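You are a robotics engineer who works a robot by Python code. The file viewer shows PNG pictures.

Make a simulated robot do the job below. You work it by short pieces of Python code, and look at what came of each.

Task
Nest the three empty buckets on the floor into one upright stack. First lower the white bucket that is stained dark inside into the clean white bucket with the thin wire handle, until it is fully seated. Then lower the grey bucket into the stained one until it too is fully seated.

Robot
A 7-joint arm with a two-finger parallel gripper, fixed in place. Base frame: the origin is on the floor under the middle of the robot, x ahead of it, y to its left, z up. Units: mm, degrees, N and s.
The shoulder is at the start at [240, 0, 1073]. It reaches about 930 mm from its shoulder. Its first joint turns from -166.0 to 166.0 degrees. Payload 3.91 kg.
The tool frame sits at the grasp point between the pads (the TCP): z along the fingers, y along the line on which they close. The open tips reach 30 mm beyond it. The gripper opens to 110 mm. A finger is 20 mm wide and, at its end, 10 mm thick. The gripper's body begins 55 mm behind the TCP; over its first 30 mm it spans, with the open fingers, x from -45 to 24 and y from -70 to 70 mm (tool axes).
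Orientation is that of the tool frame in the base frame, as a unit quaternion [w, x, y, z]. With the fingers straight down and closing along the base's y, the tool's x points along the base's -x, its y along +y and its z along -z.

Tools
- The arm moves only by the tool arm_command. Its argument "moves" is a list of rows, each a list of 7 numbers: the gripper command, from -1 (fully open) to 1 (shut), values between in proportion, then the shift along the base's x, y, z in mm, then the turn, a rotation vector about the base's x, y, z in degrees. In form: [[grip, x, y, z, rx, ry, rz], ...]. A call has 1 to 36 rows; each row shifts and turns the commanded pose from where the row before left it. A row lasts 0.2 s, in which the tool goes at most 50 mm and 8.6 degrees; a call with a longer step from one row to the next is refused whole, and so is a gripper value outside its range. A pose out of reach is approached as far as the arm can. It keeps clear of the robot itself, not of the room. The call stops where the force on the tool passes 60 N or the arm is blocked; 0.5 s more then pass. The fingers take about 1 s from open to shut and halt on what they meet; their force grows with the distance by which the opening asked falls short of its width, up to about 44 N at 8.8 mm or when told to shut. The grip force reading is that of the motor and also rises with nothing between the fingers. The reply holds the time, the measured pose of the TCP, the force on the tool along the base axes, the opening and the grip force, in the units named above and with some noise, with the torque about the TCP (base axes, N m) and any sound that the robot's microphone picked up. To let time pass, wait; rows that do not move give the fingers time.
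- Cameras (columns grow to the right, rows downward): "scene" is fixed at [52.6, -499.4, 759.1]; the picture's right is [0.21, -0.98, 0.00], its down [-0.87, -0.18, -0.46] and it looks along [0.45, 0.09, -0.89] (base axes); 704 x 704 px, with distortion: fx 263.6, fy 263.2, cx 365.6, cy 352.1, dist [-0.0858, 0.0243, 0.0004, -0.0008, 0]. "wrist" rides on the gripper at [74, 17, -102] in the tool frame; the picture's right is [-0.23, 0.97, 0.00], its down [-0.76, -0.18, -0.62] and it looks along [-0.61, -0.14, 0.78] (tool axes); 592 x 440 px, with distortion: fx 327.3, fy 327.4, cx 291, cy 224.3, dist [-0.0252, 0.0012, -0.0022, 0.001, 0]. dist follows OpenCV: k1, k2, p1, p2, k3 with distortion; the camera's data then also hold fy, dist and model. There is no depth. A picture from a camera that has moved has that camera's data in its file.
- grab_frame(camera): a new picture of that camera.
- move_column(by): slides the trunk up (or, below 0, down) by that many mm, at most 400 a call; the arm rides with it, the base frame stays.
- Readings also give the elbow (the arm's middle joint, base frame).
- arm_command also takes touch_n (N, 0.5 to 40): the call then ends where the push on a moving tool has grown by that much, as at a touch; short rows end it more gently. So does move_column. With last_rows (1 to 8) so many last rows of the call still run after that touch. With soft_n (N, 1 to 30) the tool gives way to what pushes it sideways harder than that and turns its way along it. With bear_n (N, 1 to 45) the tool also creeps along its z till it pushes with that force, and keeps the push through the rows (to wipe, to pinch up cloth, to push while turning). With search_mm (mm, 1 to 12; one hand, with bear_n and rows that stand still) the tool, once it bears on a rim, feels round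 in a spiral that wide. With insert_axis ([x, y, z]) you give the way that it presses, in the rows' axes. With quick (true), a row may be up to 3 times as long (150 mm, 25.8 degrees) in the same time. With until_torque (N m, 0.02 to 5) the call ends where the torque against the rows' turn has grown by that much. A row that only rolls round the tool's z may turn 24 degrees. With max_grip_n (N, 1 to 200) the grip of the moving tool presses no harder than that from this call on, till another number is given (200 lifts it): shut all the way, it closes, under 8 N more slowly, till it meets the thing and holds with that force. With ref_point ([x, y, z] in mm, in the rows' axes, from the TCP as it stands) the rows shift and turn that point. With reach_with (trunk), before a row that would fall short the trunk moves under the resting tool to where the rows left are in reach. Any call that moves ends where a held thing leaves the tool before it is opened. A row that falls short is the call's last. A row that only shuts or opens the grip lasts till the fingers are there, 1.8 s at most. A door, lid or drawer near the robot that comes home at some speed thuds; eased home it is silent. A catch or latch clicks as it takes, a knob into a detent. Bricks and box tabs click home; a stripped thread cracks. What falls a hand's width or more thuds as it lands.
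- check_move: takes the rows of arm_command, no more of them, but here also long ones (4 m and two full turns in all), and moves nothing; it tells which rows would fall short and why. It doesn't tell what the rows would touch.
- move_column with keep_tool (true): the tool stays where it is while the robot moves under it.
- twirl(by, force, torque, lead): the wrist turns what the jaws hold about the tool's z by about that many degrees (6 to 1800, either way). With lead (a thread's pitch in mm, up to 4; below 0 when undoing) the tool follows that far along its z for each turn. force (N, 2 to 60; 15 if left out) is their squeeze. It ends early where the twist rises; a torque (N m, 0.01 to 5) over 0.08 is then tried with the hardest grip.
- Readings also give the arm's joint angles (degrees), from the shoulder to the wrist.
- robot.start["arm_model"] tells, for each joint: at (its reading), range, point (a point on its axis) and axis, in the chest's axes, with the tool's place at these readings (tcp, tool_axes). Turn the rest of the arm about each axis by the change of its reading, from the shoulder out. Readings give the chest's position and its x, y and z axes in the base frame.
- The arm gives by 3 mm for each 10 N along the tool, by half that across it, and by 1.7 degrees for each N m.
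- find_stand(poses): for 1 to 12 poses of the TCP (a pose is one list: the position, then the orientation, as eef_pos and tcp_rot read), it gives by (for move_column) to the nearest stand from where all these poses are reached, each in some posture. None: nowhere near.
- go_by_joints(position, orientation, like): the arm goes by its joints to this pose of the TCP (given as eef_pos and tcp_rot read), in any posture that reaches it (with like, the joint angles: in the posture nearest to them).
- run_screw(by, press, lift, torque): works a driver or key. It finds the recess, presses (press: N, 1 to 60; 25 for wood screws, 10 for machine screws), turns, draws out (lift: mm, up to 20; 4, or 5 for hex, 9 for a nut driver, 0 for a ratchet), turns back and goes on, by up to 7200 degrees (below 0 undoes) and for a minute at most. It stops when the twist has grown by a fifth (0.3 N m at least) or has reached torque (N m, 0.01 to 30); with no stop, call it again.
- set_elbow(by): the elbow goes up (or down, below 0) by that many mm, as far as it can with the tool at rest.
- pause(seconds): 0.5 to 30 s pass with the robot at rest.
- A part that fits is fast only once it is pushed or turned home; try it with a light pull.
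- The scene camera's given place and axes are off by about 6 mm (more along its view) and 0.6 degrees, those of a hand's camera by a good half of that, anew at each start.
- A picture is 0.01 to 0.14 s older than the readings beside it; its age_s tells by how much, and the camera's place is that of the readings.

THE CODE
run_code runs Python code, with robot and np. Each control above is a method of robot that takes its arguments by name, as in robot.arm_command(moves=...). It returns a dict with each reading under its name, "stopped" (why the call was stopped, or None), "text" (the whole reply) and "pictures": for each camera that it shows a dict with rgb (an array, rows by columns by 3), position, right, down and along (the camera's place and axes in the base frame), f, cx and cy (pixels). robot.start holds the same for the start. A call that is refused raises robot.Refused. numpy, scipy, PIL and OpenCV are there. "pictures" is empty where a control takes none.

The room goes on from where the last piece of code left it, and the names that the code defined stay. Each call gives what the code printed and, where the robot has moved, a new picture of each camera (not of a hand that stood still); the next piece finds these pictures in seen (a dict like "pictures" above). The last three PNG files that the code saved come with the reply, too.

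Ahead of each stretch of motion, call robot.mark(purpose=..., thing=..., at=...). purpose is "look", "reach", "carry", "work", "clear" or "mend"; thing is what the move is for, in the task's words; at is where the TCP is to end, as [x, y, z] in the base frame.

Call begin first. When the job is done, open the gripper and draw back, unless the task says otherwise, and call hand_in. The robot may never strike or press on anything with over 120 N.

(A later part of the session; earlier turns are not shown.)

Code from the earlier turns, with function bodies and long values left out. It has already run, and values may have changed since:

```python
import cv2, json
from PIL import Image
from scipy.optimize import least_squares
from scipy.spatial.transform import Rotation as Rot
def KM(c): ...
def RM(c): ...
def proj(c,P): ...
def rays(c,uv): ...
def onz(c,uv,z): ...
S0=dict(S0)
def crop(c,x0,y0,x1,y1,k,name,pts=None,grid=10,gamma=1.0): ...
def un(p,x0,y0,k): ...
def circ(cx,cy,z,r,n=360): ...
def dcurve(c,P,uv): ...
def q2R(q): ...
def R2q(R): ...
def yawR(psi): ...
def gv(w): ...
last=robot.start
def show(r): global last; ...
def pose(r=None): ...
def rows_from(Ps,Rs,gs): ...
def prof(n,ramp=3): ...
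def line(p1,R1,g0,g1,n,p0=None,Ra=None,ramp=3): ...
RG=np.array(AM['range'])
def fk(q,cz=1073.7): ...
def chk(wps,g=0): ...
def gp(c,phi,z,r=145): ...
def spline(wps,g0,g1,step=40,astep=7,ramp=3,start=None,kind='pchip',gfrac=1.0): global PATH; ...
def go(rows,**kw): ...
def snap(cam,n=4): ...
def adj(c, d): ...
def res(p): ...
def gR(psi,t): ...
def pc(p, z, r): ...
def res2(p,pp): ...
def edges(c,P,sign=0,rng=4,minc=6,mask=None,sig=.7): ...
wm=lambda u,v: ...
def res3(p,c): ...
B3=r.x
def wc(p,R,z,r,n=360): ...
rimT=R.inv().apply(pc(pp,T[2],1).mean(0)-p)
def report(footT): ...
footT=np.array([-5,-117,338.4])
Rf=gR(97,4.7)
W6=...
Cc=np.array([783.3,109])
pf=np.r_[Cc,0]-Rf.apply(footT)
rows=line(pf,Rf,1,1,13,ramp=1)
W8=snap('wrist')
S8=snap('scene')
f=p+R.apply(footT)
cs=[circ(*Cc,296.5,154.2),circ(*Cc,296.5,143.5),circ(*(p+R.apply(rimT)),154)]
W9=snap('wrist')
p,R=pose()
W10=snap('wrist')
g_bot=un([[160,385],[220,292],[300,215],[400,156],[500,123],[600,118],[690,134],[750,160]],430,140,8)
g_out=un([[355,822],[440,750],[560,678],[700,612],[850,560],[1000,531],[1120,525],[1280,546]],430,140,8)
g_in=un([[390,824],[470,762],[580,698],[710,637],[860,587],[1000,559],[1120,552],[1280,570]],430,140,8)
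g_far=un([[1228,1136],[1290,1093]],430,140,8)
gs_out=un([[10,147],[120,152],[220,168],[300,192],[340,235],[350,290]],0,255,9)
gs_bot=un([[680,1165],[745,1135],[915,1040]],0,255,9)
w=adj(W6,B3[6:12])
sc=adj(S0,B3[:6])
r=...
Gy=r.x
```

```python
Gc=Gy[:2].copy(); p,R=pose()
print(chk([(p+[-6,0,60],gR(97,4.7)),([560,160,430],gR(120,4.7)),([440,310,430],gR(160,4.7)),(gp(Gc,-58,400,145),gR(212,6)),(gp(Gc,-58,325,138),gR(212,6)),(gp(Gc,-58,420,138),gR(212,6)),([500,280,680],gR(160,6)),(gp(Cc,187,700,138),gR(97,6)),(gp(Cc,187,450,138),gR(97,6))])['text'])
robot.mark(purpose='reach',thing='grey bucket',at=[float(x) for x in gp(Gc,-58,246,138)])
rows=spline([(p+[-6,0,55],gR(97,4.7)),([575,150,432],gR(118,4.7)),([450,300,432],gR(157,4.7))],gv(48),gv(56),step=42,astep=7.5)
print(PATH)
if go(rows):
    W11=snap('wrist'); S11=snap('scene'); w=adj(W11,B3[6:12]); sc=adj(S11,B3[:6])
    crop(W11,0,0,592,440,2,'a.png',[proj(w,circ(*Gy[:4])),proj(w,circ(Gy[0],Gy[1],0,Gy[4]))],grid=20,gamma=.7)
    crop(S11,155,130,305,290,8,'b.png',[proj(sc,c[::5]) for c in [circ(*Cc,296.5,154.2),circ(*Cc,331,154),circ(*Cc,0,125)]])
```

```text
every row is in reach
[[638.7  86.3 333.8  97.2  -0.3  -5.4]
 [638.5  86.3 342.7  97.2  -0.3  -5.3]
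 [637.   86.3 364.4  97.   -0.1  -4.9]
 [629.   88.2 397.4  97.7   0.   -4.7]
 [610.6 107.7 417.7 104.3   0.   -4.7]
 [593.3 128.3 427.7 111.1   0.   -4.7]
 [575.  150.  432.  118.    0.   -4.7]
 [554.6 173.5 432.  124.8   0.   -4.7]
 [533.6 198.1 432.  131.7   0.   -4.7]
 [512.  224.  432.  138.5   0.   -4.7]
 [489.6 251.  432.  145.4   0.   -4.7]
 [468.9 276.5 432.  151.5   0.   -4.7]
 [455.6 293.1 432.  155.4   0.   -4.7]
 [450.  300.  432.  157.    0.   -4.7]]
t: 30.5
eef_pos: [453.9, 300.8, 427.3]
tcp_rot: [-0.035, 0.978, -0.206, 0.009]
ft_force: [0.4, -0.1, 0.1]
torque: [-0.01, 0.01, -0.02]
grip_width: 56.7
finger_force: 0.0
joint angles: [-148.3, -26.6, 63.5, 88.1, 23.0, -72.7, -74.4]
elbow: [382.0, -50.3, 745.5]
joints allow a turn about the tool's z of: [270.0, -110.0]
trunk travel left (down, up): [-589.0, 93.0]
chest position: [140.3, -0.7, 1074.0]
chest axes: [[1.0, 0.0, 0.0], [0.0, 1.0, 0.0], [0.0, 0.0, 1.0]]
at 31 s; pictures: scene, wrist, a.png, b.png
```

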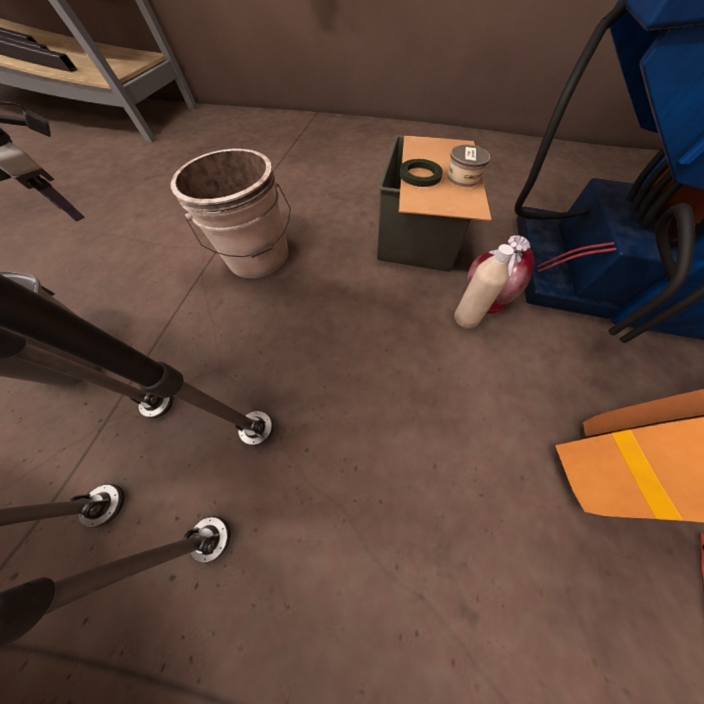

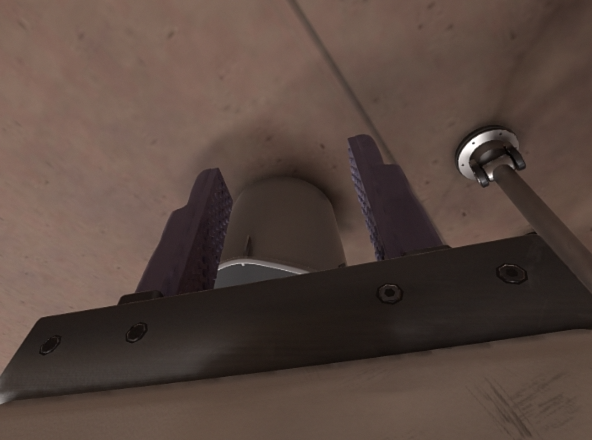

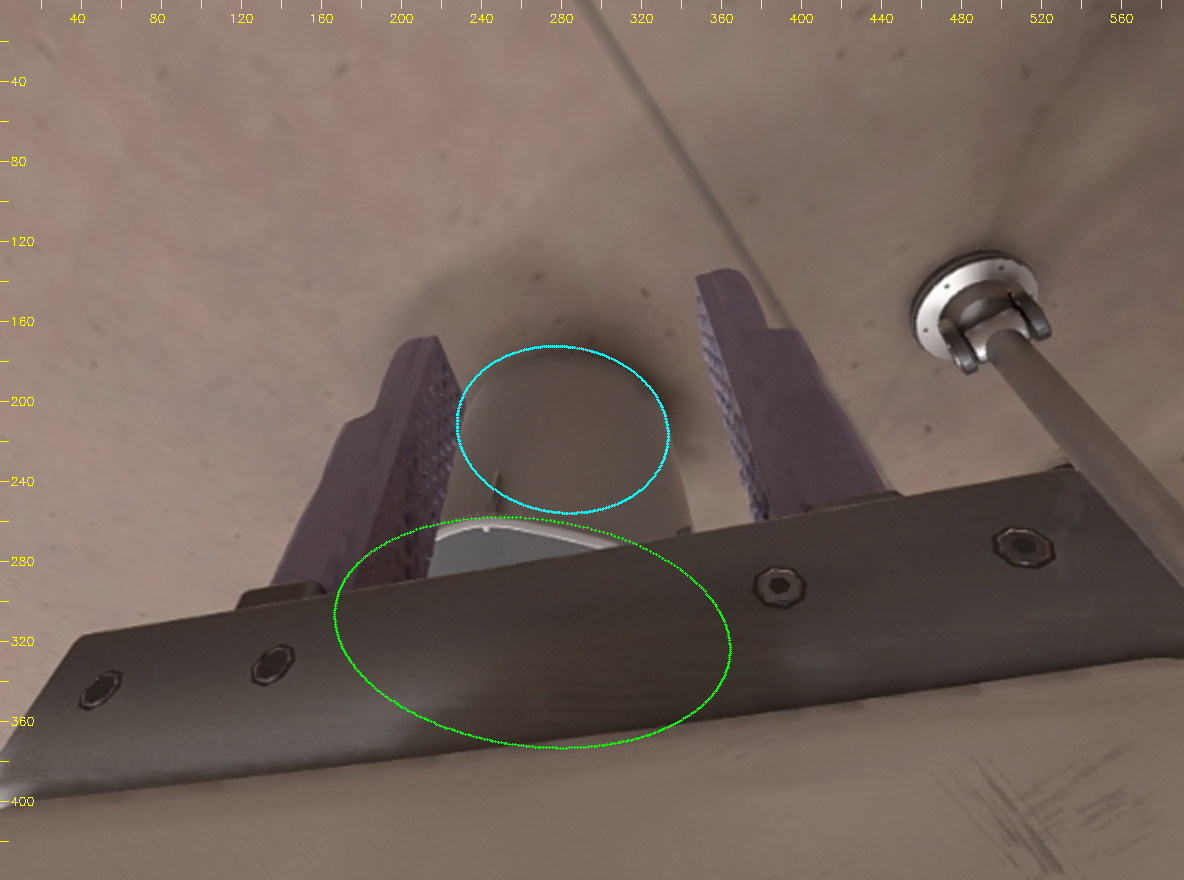

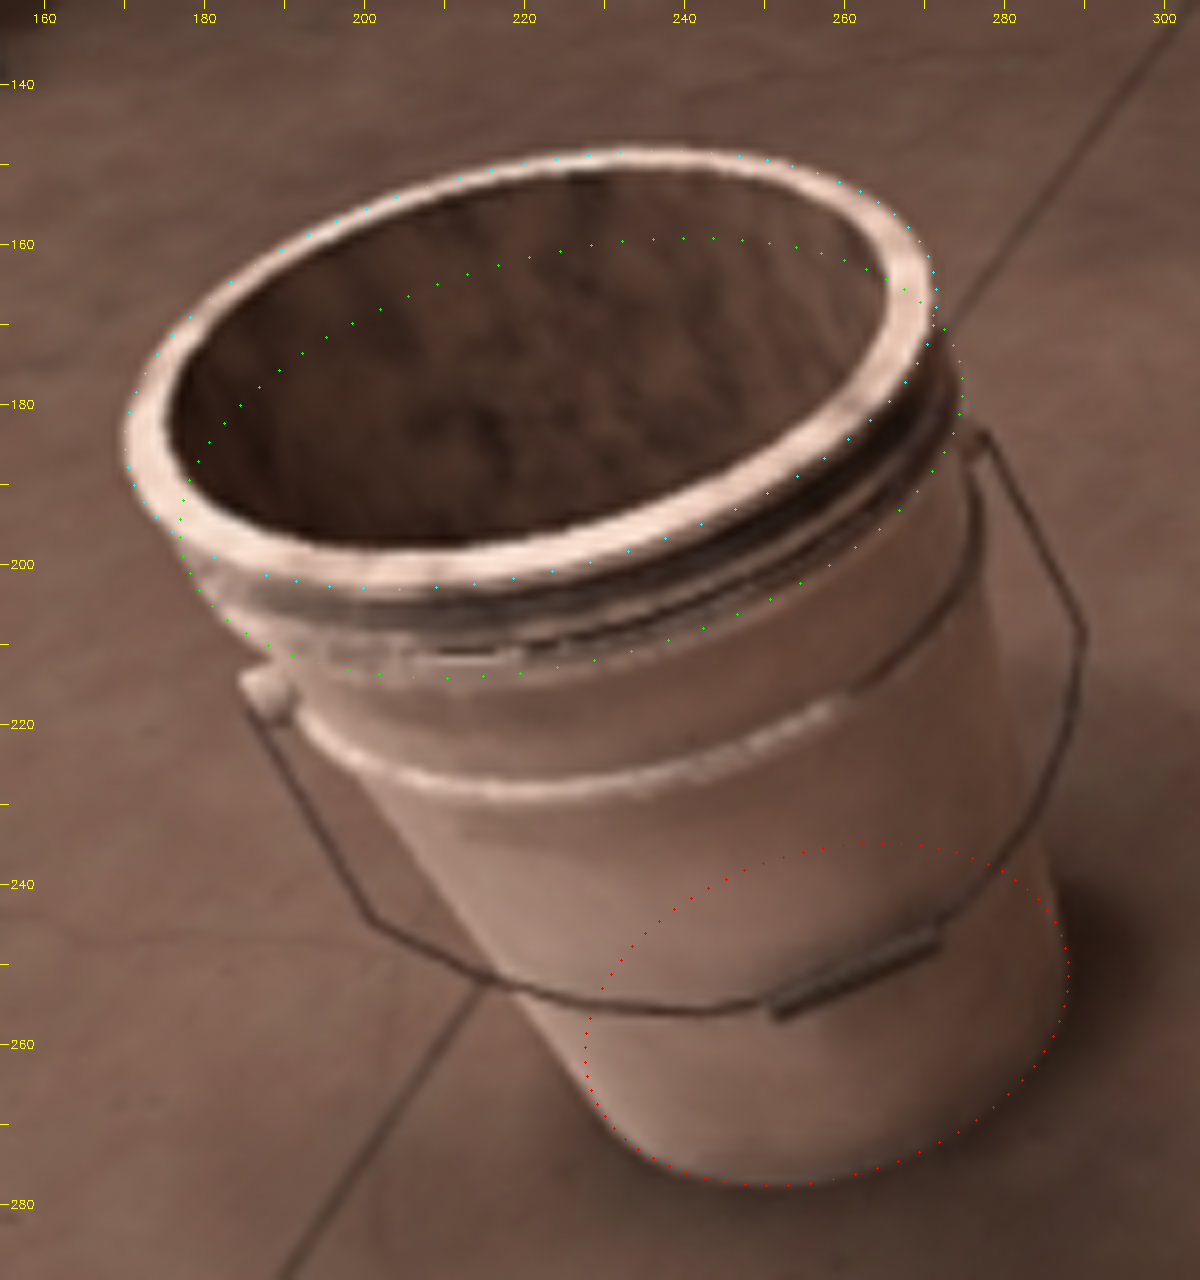

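```python
crop(W11,200,160,370,300,7,'a.png',gamma=.55)
rows=spline([(gp(Gc,-55,405,150),gR(212,6))],gv(56),gv(56),step=42,astep=7.5)
if go(rows):
    W12=snap('wrist'); S12=snap('scene'); w=adj(W12,B3[6:12])
    crop(W12,0,0,420,330,3,'b.png',[proj(w,circ(*Gy[:4],90)),proj(w,circ(Gy[0],Gy[1],0,Gy[4],90))],grid=20,gamma=.7)
```

```text
t: 33.1
eef_pos: [291.3, 426.1, 403.8]
tcp_rot: [-0.05, 0.959, 0.278, -0.017]
ft_force: [0.1, 0.0, 0.5]
torque: [0.03, 0.0, 0.02]
grip_width: 56.7
finger_force: 0.1
joint angles: [-134.5, 10.1, 64.0, 72.5, -4.4, -73.5, -140.5]
elbow: [210.5, 79.8, 720.2]
joints allow a turn about the tool's z of: [80.0, -30.0]
trunk travel left (down, up): [-589.0, 93.0]
chest position: [140.3, -0.7, 1073.9]
chest axes: [[1.0, 0.0, 0.0], [0.0, 1.0, -0.0001], [0.0, 0.0001, 1.0]]
at 33 s; pictures: scene, wrist, a.png, b.png
```

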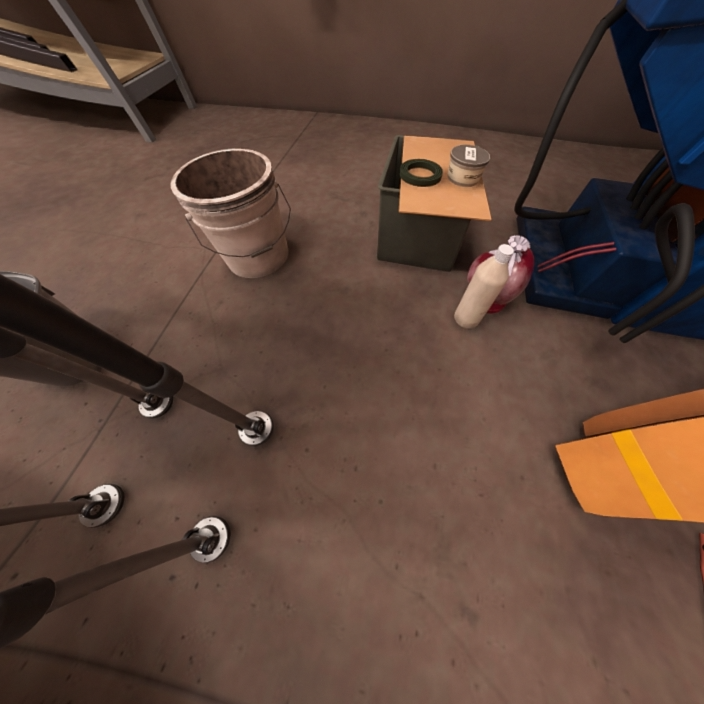

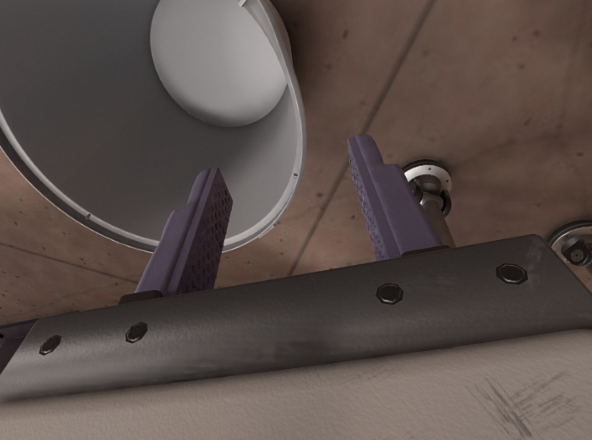

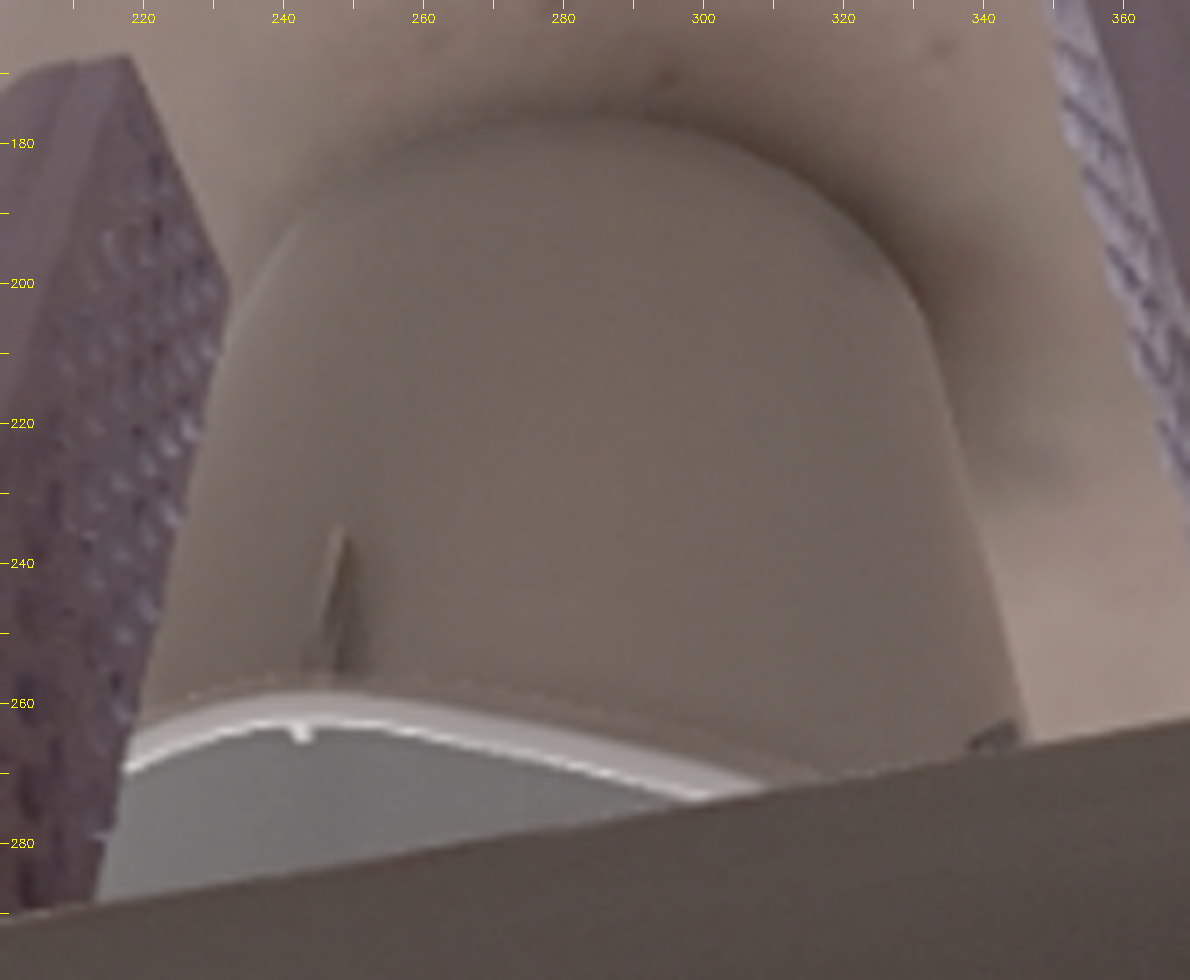

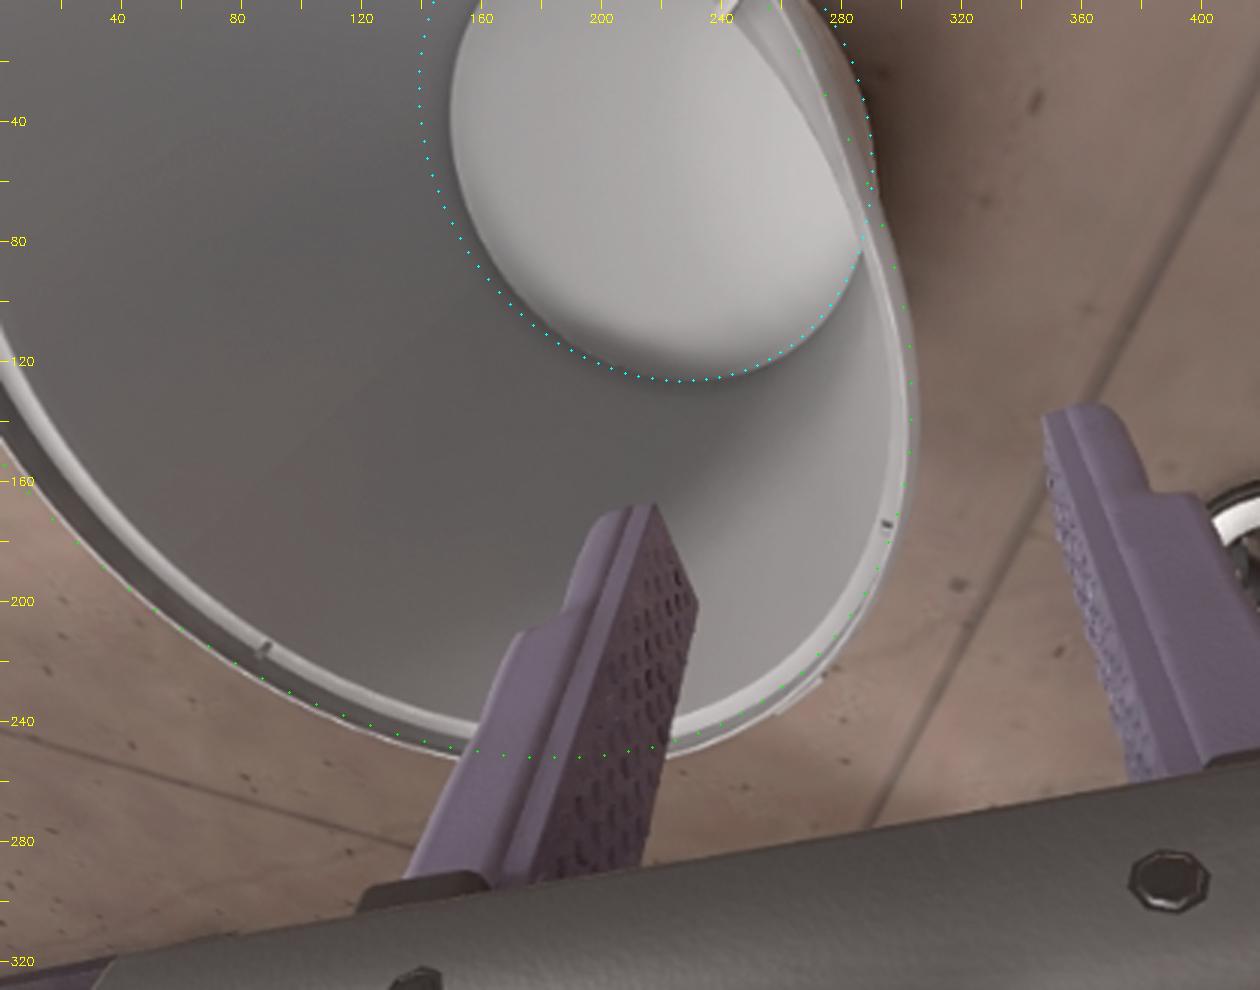

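```python
def tri(obs):
    A=np.zeros((3,3)); b=np.zeros(3)
    for c,uv in obs:
        d=rays(c,uv)[0]; M=np.eye(3)-np.outer(d,d); A+=M; b+=M@c['position']
    X=np.linalg.solve(A,b); return X,[np.round(proj(c,X)[0]-uv,1) for c,uv in obs]
wa=lambda W:adj(W,B3[6:12]); sc=adj(S0,B3[:6])
X,e=tri([(wa(W6),[482.3,238.7]),(wa(W11),[242.7,264.3]),(wa(W12),[242,2.5]),(sc,[33.6,282.5])]); print(X,e)
if X[2]<262:
    show(robot.move_column(by=-80))
    W13=snap('wrist'); S13=snap('scene')
    crop(W13,0,0,420,330,3,'b.png',grid=20,gamma=.7)
    crop(W12,200,0,330,260,5,'a.png',grid=10,gamma=.8)
```

```text
[324.9 481.7 256.5] [array([ 0.9, -0.1]), array([ 0.3, -2.3]), array([-0.7, -1.9]), array([-1.4, -0.3])]
t: 34.6
eef_pos: [290.5, 425.5, 324.4]
tcp_rot: [-0.048, 0.96, 0.276, -0.016]
ft_force: [0.6, 0.1, 0.5]
torque: [-0.03, 0.01, 0.0]
grip_width: 56.7
finger_force: 0.0
joint angles: [-134.1, 9.7, 62.9, 72.8, -4.0, -73.7, -140.0]
elbow: [205.5, 77.5, 640.1]
trunk travel left (down, up): [-509.0, 173.0]
chest position: [139.7, 0.7, 992.8]
chest axes: [[1.0, 0.0, 0.0001], [0.0, 1.0, 0.0], [-0.0001, 0.0, 1.0]]
at 35 s; pictures: scene, wrist, b.png, a.png
```

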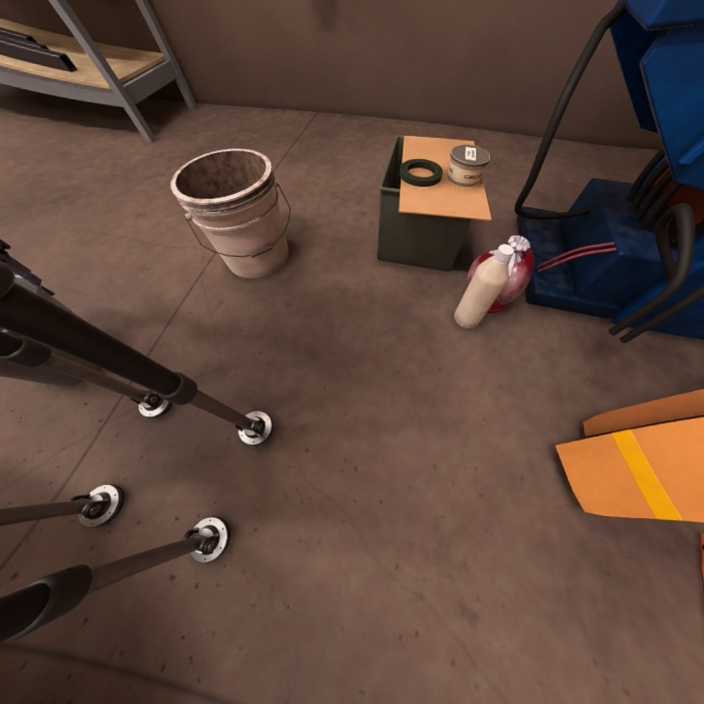

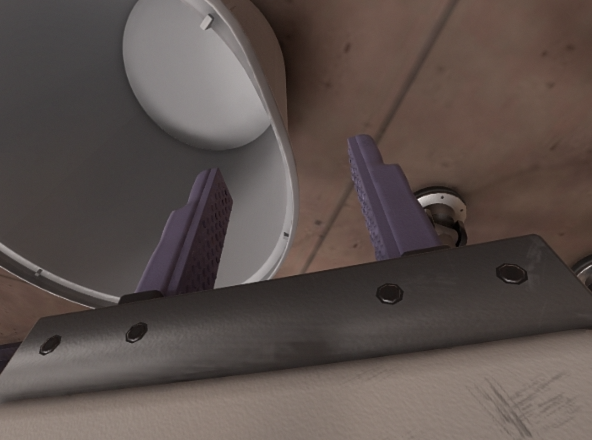

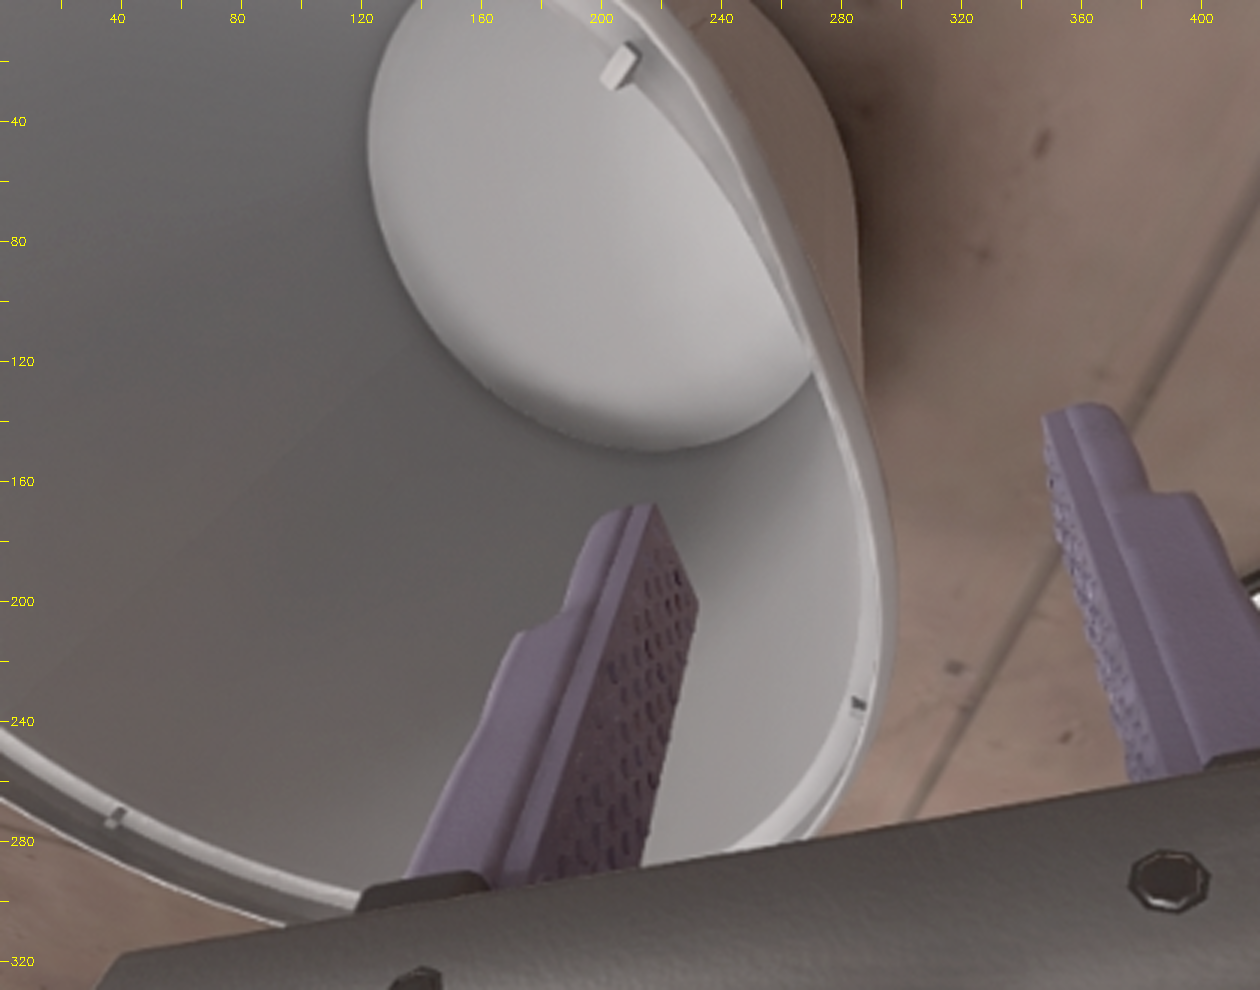

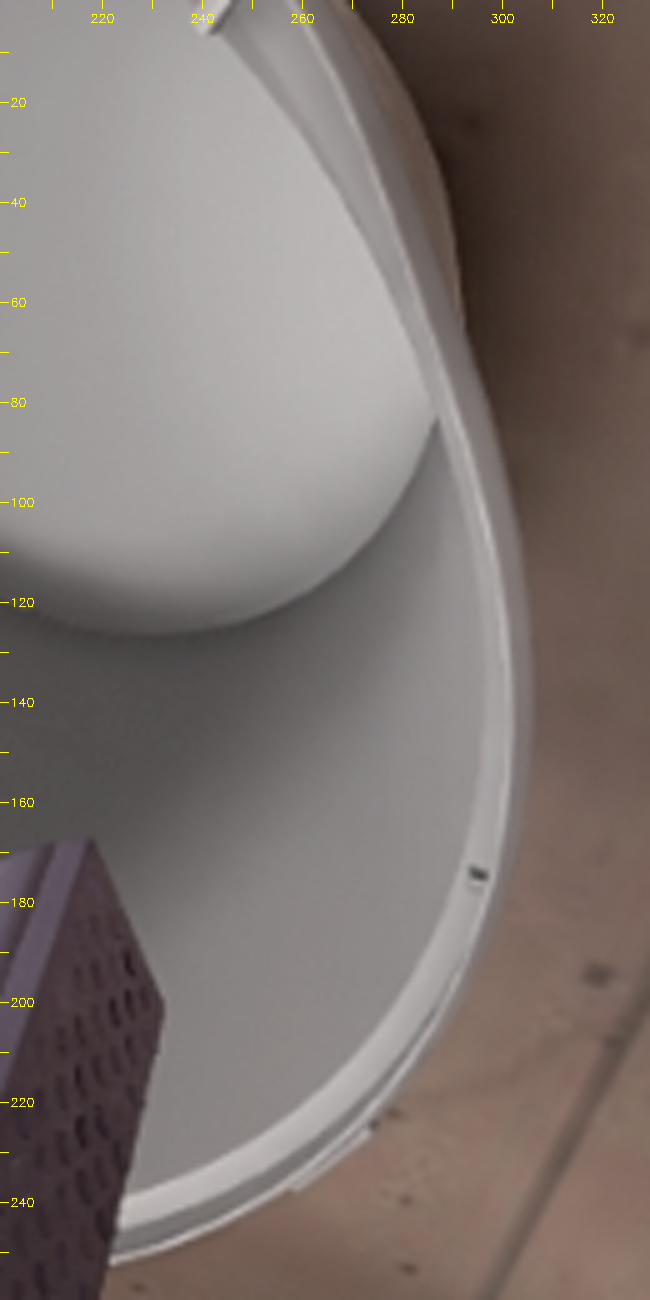

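```python
print(tri([(wa(W12),[295,174.5]),(wa(W13),[285.8,234.3])]))
print(tri([(wa(W12),[88,215.5]),(wa(W13),[39,270.3]),(wa(W6),[585,274])]))
print(tri([(wa(W12),[241,6.5]),(wa(W13),[203.8,29.3])]))
print(tri([(wa(W6),[473.5,222.7]),(wa(W11),[247.8,235]),(sc,[54,293.3])]))
a12_top=np.r_[un([[2,440],[60,522],[128,587],[208,646],[290,695],[370,731],[450,756]],0,0,3),un([[120,1263],[220,1228],[400,1078],[460,975],[497,865],[511,760],[507,640]],200,0,5)]
a12_led=np.r_[un([[2,330],[60,442],[140,540],[240,623],[350,684],[470,722]],0,0,3),un([[125,1195],[250,1140],[360,1045],[435,930],[475,800],[484,700]],200,0,5)]
a12_bot=un([[470,10],[450,110],[468,210],[525,305],[600,362],[690,380],[780,357],[845,285]],0,0,3)
a13_top=un([[2,799],[90,850],[180,890],[275,923],[815,825],[858,742],[876,660],[877,580],[866,510]],0,0,3)
a13_led=un([[2,730],[80,783],[180,833],[270,868],[355,891],[740,846],[800,790],[842,715],[860,620]],0,0,3)
a13_bot=un([[405,10],[372,80],[370,180],[405,285],[480,380],[570,436],[660,451],[740,433],[805,383]],0,0,3)
a13_ob=un([[755,5],[800,60],[835,130],[855,200]],0,0,3)
a12_ob=un([[365,8],[410,85],[442,170],[457,250]],200,0,5)
a11_ob=un([[290,228],[370,163],[470,126],[580,116],[700,131],[800,176],[880,245],[920,305]],200,160,7)
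def resg(p):
    x,y,H,Rt,Hl,Rl,Rbi,Rb=p[:8]; b=p[8:14]
    ws=[adj(adj(W,b),np.r_[p[14+6*i:20+6*i]]) for i,W in enumerate((W12,W13,W11,W6))]
    return np.r_[(b[:3]-B3[6:9])/1.5,(b[3:]-B3[9:12])/.15,p[14:]/np.tile([.5,.5,.5,.1,.1,.1],4),
     dcurve(ws[0],circ(x,y,H,Rt),a12_top),dcurve(ws[0],circ(x,y,Hl,Rl),a12_led),dcurve(ws[0],circ(x,y,3,Rbi),a12_bot),dcurve(ws[0],circ(x,y,0,Rb),a12_ob),
     dcurve(ws[1],circ(x,y,H,Rt),a13_top),dcurve(ws[1],circ(x,y,Hl,Rl),a13_led),dcurve(ws[1],circ(x,y,3,Rbi),a13_bot),dcurve(ws[1],circ(x,y,0,Rb),a13_ob),
     dcurve(ws[2],circ(x,y,0,Rb),a11_ob),dcurve(ws[3],circ(x,y,0,Rb),g_bot),dcurve(ws[3],circ(x,y,H,Rt),g_far),dcurve(ws[3],circ(x,y,H,Rt-1),g_in[4:])]
r=least_squares(resg,np.r_[203,548,265,140,250,130,100,103,B3[6:12],np.zeros(24)]); GG=r.x
print(GG[:8],np.sqrt(np.diag(np.linalg.inv(r.jac.T@r.jac)))[:8],GG[8:14],np.abs(r.fun).max(),np.sqrt((r.fun**2).mean()))
x,y,H,Rt,Hl,Rl,Rbi,Rb=GG[:8]
w=adj(adj(W13,GG[8:14]),GG[20:26])
crop(W13,0,0,420,330,3,'b.png',[proj(w,circ(x,y,H,Rt,120)),proj(w,circ(x,y,Hl,Rl,120)),proj(w,[gp([x,y],a,H,r_) for a in (-55,-65,-75) for r_ in range(145,160)])],grid=20,gamma=.7)
w=adj(adj(W6,GG[8:14]),GG[32:38])
crop(W6,430,140,592,300,6,'a.png',[proj(w,circ(x,y,H,Rt,120)),proj(w,circ(x,y,Hl,Rt,120)),proj(w,circ(x,y,0,Rb,120))],gamma=.6)
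```

```text
(array([213.1, 407.3, 252.5]), [array([-0.4, -0.1]), array([0.5, 0.1])])
(array([ 85.4, 596.9, 254.5]), [array([-0.2, -1. ]), array([-0.3,  1. ]), array([ 0.2, -0.2])])
(array([323.3, 480. , 264. ]), [array([-0.2, -0.5]), array([0.4, 0.7])])
(array([327.8, 480.8, 208.6]), [array([-0.1,  0.4]), array([ 0.6, -0.9]), array([-0.4, -0. ])])
[203.  541.8 263.5 135.8 250.  130.8 101.8 103.9] [1.4 1.4 1.2 0.8 1.2 0.8 0.6 0.8] [ 2.9 -0.   2.1  0.2 -0.1 -0.6] 1.4584469718838555 0.49642786645732634
at 35 s; pictures: b.png, a.png
```

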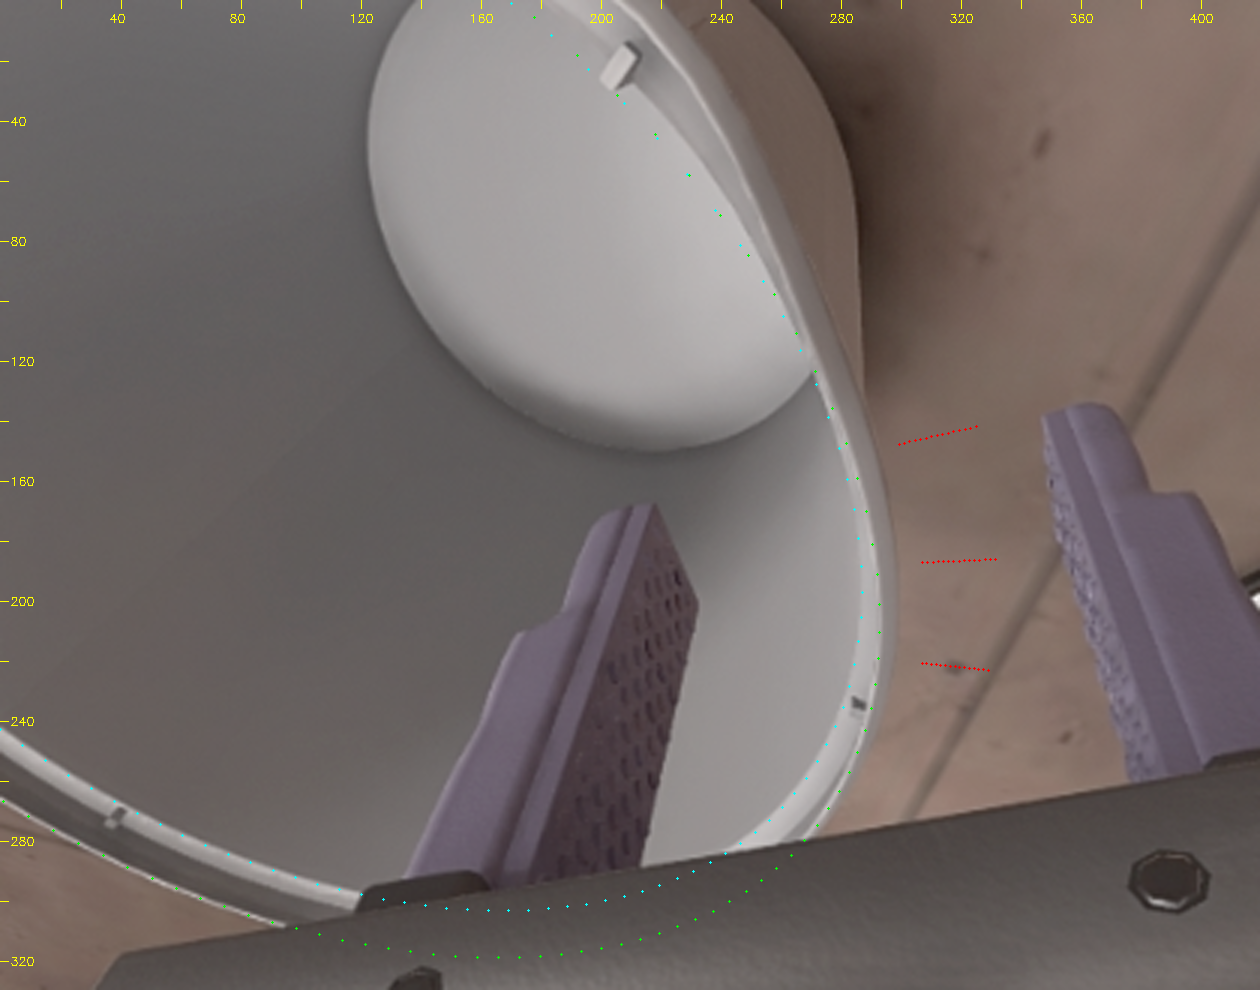

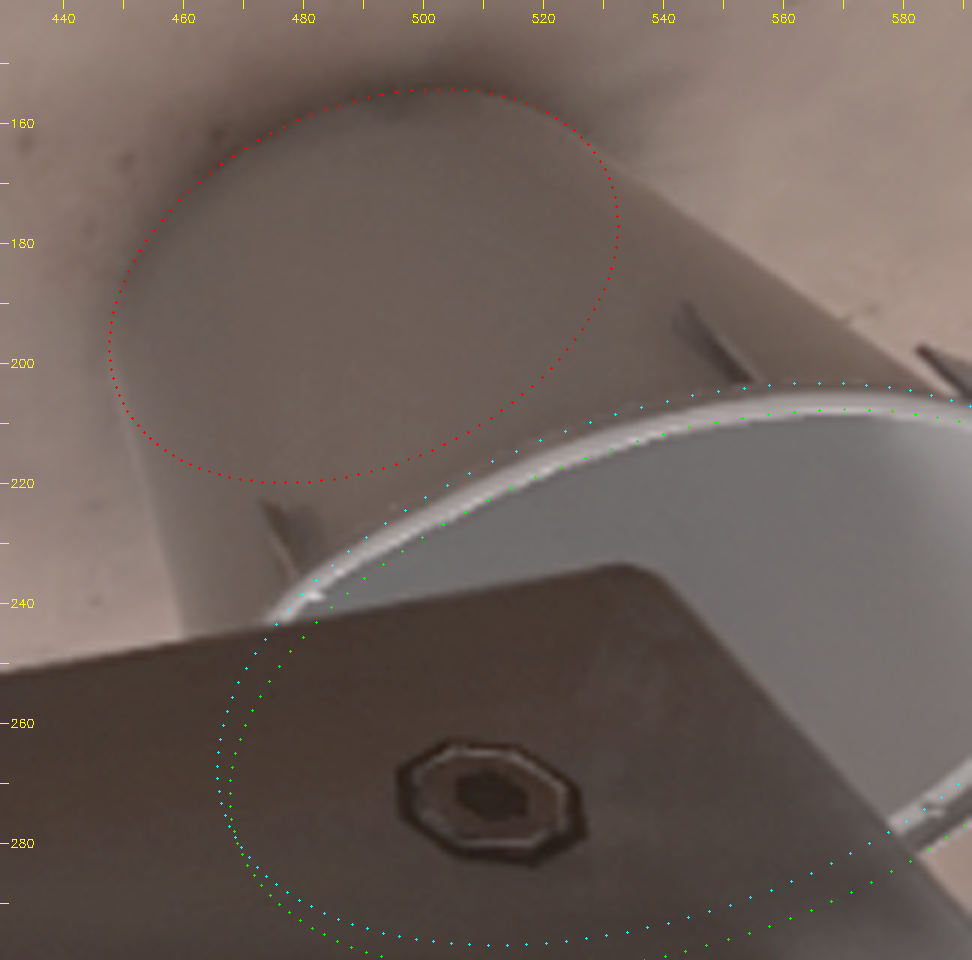

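```python
Gc=GG[:2].copy()
w=adj(adj(W13,GG[8:14]),GG[20:26]); f=onz(w,[[285.8,234.3]],252)[0]; print(f,np.degrees(np.arctan2(f[1]-Gc[1],f[0]-Gc[0])))
phi=-86
for mid in ([420,370,560],[380,400,500],[450,330,600]):
    print(chk([(gp(Gc,phi,310,143),gR(phi+270,6.7)),(gp(Gc,phi,253,137),gR(phi+270,6.7)),(gp(Gc,phi,310,137)+[20,0,0],gR(phi+270,6.7)),(mid,gR(160,6.7)),([540,240,625],gR(130,6.7)),(gp(Cc,187,620,137),gR(97,6.7)),(gp(Cc,187,350,137),gR(97,6.7))])['text'])
```

```text
[213.8 408.2 252. ] -85.35417028939682
would fall short: row 2, 3 (row 2: the arm would meet the robot's body; short by 58.0 mm and 0.0 degrees; another posture of the arm reaches the last pose; with reach_with the robot looks for a place from which the rows are in reach)
would fall short: row 2, 3 (row 2: the arm would meet the robot's body; short by 58.0 mm and 0.0 degrees; another posture of the arm reaches the last pose; with reach_with the robot looks for a place from which the rows are in reach)
would fall short: row 2, 3 (row 2: the arm would meet the robot's body; short by 58.0 mm and 0.0 degrees; another posture of the arm reaches the last pose; with reach_with the robot looks for a place from which the rows are in reach)
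at 35 s; pictures: scene, wrist
```

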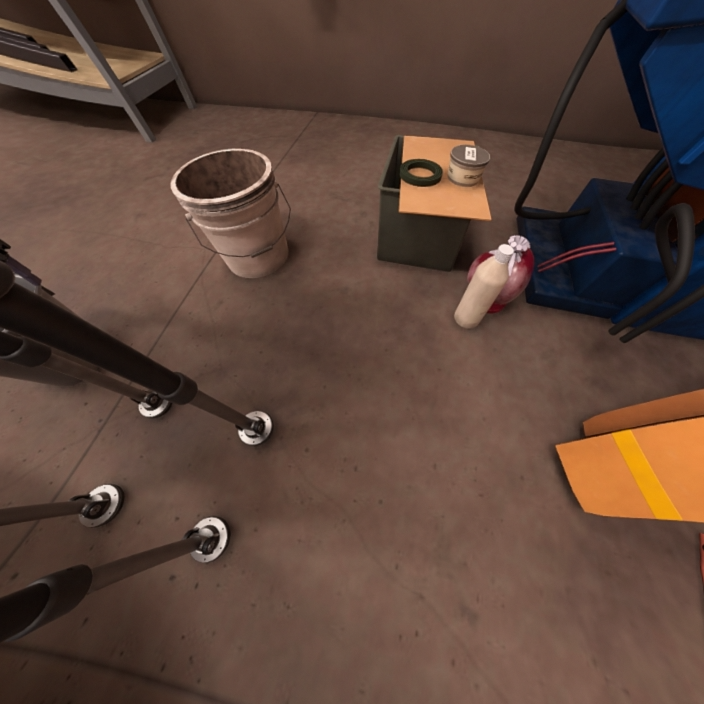

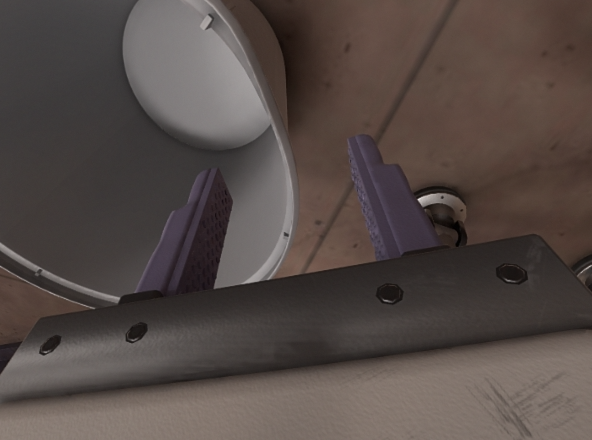

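```python
def tst(w,**k):
    rows=spline(w,0,0,**k); return len(rows),robot.check_move(moves=rows)['text'][:170]
ph=-85.5
def wp(phi,z,r,t=6.7): return (gp(Gc,phi,z,r),gR(phi+270,t))
print(tst([wp(-70,285,141),wp(ph,253,137)],step=25,astep=6))
print(tst([wp(-66,270,139),wp(ph,253,137)],step=25,astep=6))
print(tst([wp(-80,298,142),wp(ph,253,137)],step=25,astep=6))
print(tst([wp(-70,285,141),wp(-83,253,137)],step=25,astep=6))
print(tst([wp(-60,253,137)],step=25,astep=6))
print(tst([wp(-35,298,148),wp(-26.5,253,141)],step=25,astep=6))
for d in ([10,0,40],[30,5,45],[50,10,50]):
  print(d,chk([wp(-66,270,139),wp(-76,258,138),wp(ph,253,137),(gp(Gc,ph,265,137),gR(ph+270,6.7)),(gp(Gc,ph,253,137)+d,gR(ph+270,6.7)),([400,390,520],gR(160,6.7)),([540,240,625],gR(130,6.7)),(gp(Cc,187,620,137),gR(97,6.7)),(gp(Cc,187,350,137),gR(97,6.7))])['text'])
```

```text
(8, "would fall short: row 4, 6 (row 4: the arm would meet the robot's body; short by 11.0 mm and 3.0 degrees; another posture of the arm reaches the last pose; with reach_wit")
(9, "would fall short: row 6 (row 6: the arm would meet the robot's body; short by 13.0 mm and 5.0 degrees; another posture of the arm reaches the last pose; with reach_with t")
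(9, "would fall short: row 6, 7, 8, 9 (row 6: the arm would meet the robot's body; short by 18.0 mm and 4.0 degrees; another posture of the arm reaches the last pose; with rea")
(8, "would fall short: row 5 (row 5: the arm would meet the robot's body; short by 10.0 mm and 2.0 degrees; another posture of the arm reaches the last pose; with reach_with t")
(6, 'every row is in reach')
(9, 'every row is in reach')
[10, 0, 40] would fall short: row 2 (row 2: the arm would meet the robot's body; short by 12.0 mm and 5.0 degrees; another posture of the arm reaches the last pose; with reach_with the robot looks for a place from which the rows are in reach)
[30, 5, 45] would fall short: row 2 (row 2: the arm would meet the robot's body; short by 12.0 mm and 5.0 degrees; another posture of the arm reaches the last pose; with reach_with the robot looks for a place from which the rows are in reach)
[50, 10, 50] would fall short: row 2 (row 2: the arm would meet the robot's body; short by 12.0 mm and 5.0 degrees; another posture of the arm reaches the last pose; with reach_with the robot looks for a place from which the rows are in reach)
at 35 s; pictures: scene, wrist
```

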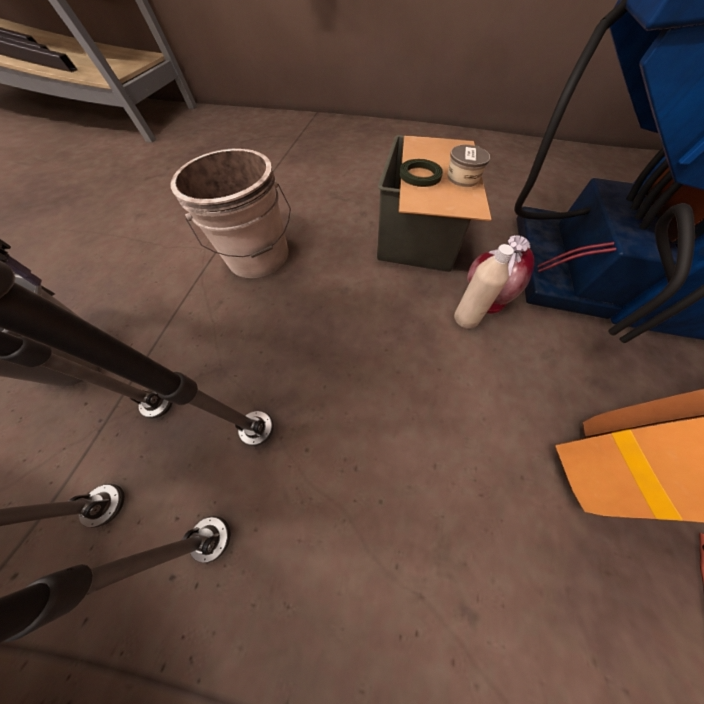

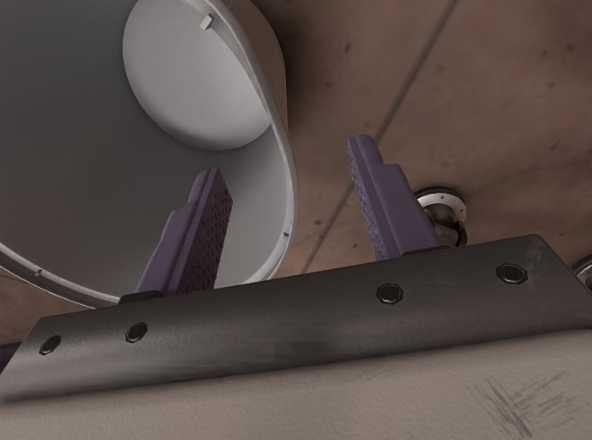

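```python
q0=np.array(last['joint angles']); cz=last['chest position'][2]
pt,Rt_=wp(ph,312,144)
def ik(p,R,q0,ex):
    def f(q):
        P,M,pts=fk(q,cz); return np.r_[P-p,(Rot.from_matrix(M)*R.inv()).as_rotvec(degrees=True)*5,(pts[3,0]-ex)*.3,(q-q0)*.001]
    return least_squares(f,q0,bounds=(RG[:,0],RG[:,1])).x
for ex in (240,270,300):
    q1=ik(pt,Rt_,q0,ex); print(ex,q1,fk(q1,cz)[2][3])
    for t in np.linspace(0,1,6):
        P,M,pts=fk(q0+(q1-q0)*t,cz); print('   ',P,round(np.linalg.norm(P[:2]-Gc),1),pts[3])
```

```text
240 [-142.2   -0.5   48.1   77.     0.4  -70.   -90.5] [240.   32.9 632.7]
    [289.9 425.  324.2] 145.6 [209.6  76.3 640.7]
    [276.5 422.9 322.8] 139.8 [214.6  67.1 638.4]
    [262.  419.3 321. ] 135.9 [220.2  58.2 636.5]
    [246.6 414.2 318.5] 134.9 [226.3  49.5 634.9]
    [230.7 407.2 315.5] 137.4 [232.9  41.1 633.6]
    [214.3 398.2 312. ] 144.0 [240.   32.9 632.7]
270 [-164.    -3.1   66.8   78.1    2.6  -69.8  -87.9] [254.3  29.2 632.6]
    [289.9 425.  324.2] 145.6 [209.6  76.3 640.7]
    [271.4 416.6 319.1] 142.7 [214.3  62.5 637.6]
    [255.2 409.1 315.4] 142.6 [221.5  50.5 635.2]
    [240.6 402.8 313.2] 144.0 [230.9  40.8 633.6]
    [227.4 398.1 312.4] 145.7 [242.   33.6 632.7]
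    [214.8 395.1 313.1] 147.1 [254.3  29.2 632.6]
300 [-164.    -5.1   64.6   79.1    4.3  -69.4  -86. ] [265.1  25.6 632.9]
    [289.9 425.  324.2] 145.6 [209.6  76.3 640.7]
    [271.7 415.8 319.1] 143.5 [215.9  60.9 637.2]
    [255.6 407.7 315.5] 144.1 [225.1  47.8 634.7]
    [241.3 400.8 313.5] 146.1 [236.8  37.3 633.1]
    [228.1 395.6 313.1] 148.4 [250.3  29.8 632.5]
    [215.4 392.  314.2] 150.3 [265.1  25.6 632.9]
at 35 s; pictures: none, as the robot has not moved
```

```python
def ik1(p,R,q0,j1):
    def f(q):
        P,M,pts=fk(q,cz); return np.r_[P-p,(Rot.from_matrix(M)*R.inv()).as_rotvec(degrees=True)*5,(q[0]-j1),(q-q0)*.001]
    return least_squares(f,q0,bounds=(RG[:,0],RG[:,1])).x
q1=ik1(pt,Rt_,q0,-95); print(q1)
zs=[]
for t in np.linspace(0,1,9):
    P,M,pts=fk(q0+(q1-q0)*t,cz); zs.append(P[2]); print('   ',P,round(np.linalg.norm(P[:2]-Gc),1),pts[3])
if min(zs)>305:
    robot.mark(purpose='reach',thing='grey bucket',at=[float(x) for x in gp(Gc,ph,253,137)])
    try:
        show(robot.go_by_joints(position=[float(x) for x in pt],orientation=[float(x) for x in R2q(Rt_)],like=[float(x) for x in q1]))
        W14=snap('wrist'); S14=snap('scene'); w=adj(W14,GG[8:14])
        crop(W14,0,0,420,330,3,'b.png',[proj(w,circ(*Gc,H,Rt,120)),proj(w,circ(*Gc,Hl,Rl,120)),proj(w,[gp(Gc,ph,252,r_) for r_ in range(142,160)])],grid=20,gamma=.7)
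    except robot.Refused as e: print('refused',e)
```

```text
[-95.   -0.3   1.3  77.    0.1 -70.  -90.9]
    [289.9 425.  324.2] 145.6 [209.6  76.3 640.7]
    [289.9 430.6 328.3] 141.2 [216.7  74.2 639.7]
    [287.3 433.2 330.4] 137.5 [223.   71.  638.7]
    [282.2 433.2 330.7] 134.4 [228.3  66.6 637.6]
    [274.2 430.5 329.2] 132.1 [232.7  61.2 636.5]
    [263.6 425.5 326.2] 131.1 [235.9  55.  635.4]
    [250.  418.3 322. ] 132.1 [237.9  48.1 634.4]
    [233.6 409.1 317.2] 136.2 [238.7  40.6 633.5]
    [214.3 398.2 312. ] 144.0 [238.1  32.8 632.7]
t: 37.0
eef_pos: [214.2, 398.6, 311.6]
tcp_rot: [-0.059, 0.997, 0.041, -0.001]
ft_force: [-0.3, -0.1, -0.1]
torque: [0.0, 0.0, 0.01]
grip_width: 56.7
finger_force: 0.1
joint angles: [-102.0, -0.3, 8.2, 76.7, -0.1, -69.7, -90.7]
elbow: [237.9, 38.8, 635.3]
trunk travel left (down, up): [-509.0, 173.0]
chest position: [140.0, -0.1, 993.4]
chest axes: [[1.0, 0.0, 0.0], [0.0, 1.0, 0.0], [0.0, 0.0, 1.0]]
at 37 s; pictures: scene, wrist, b.png
```

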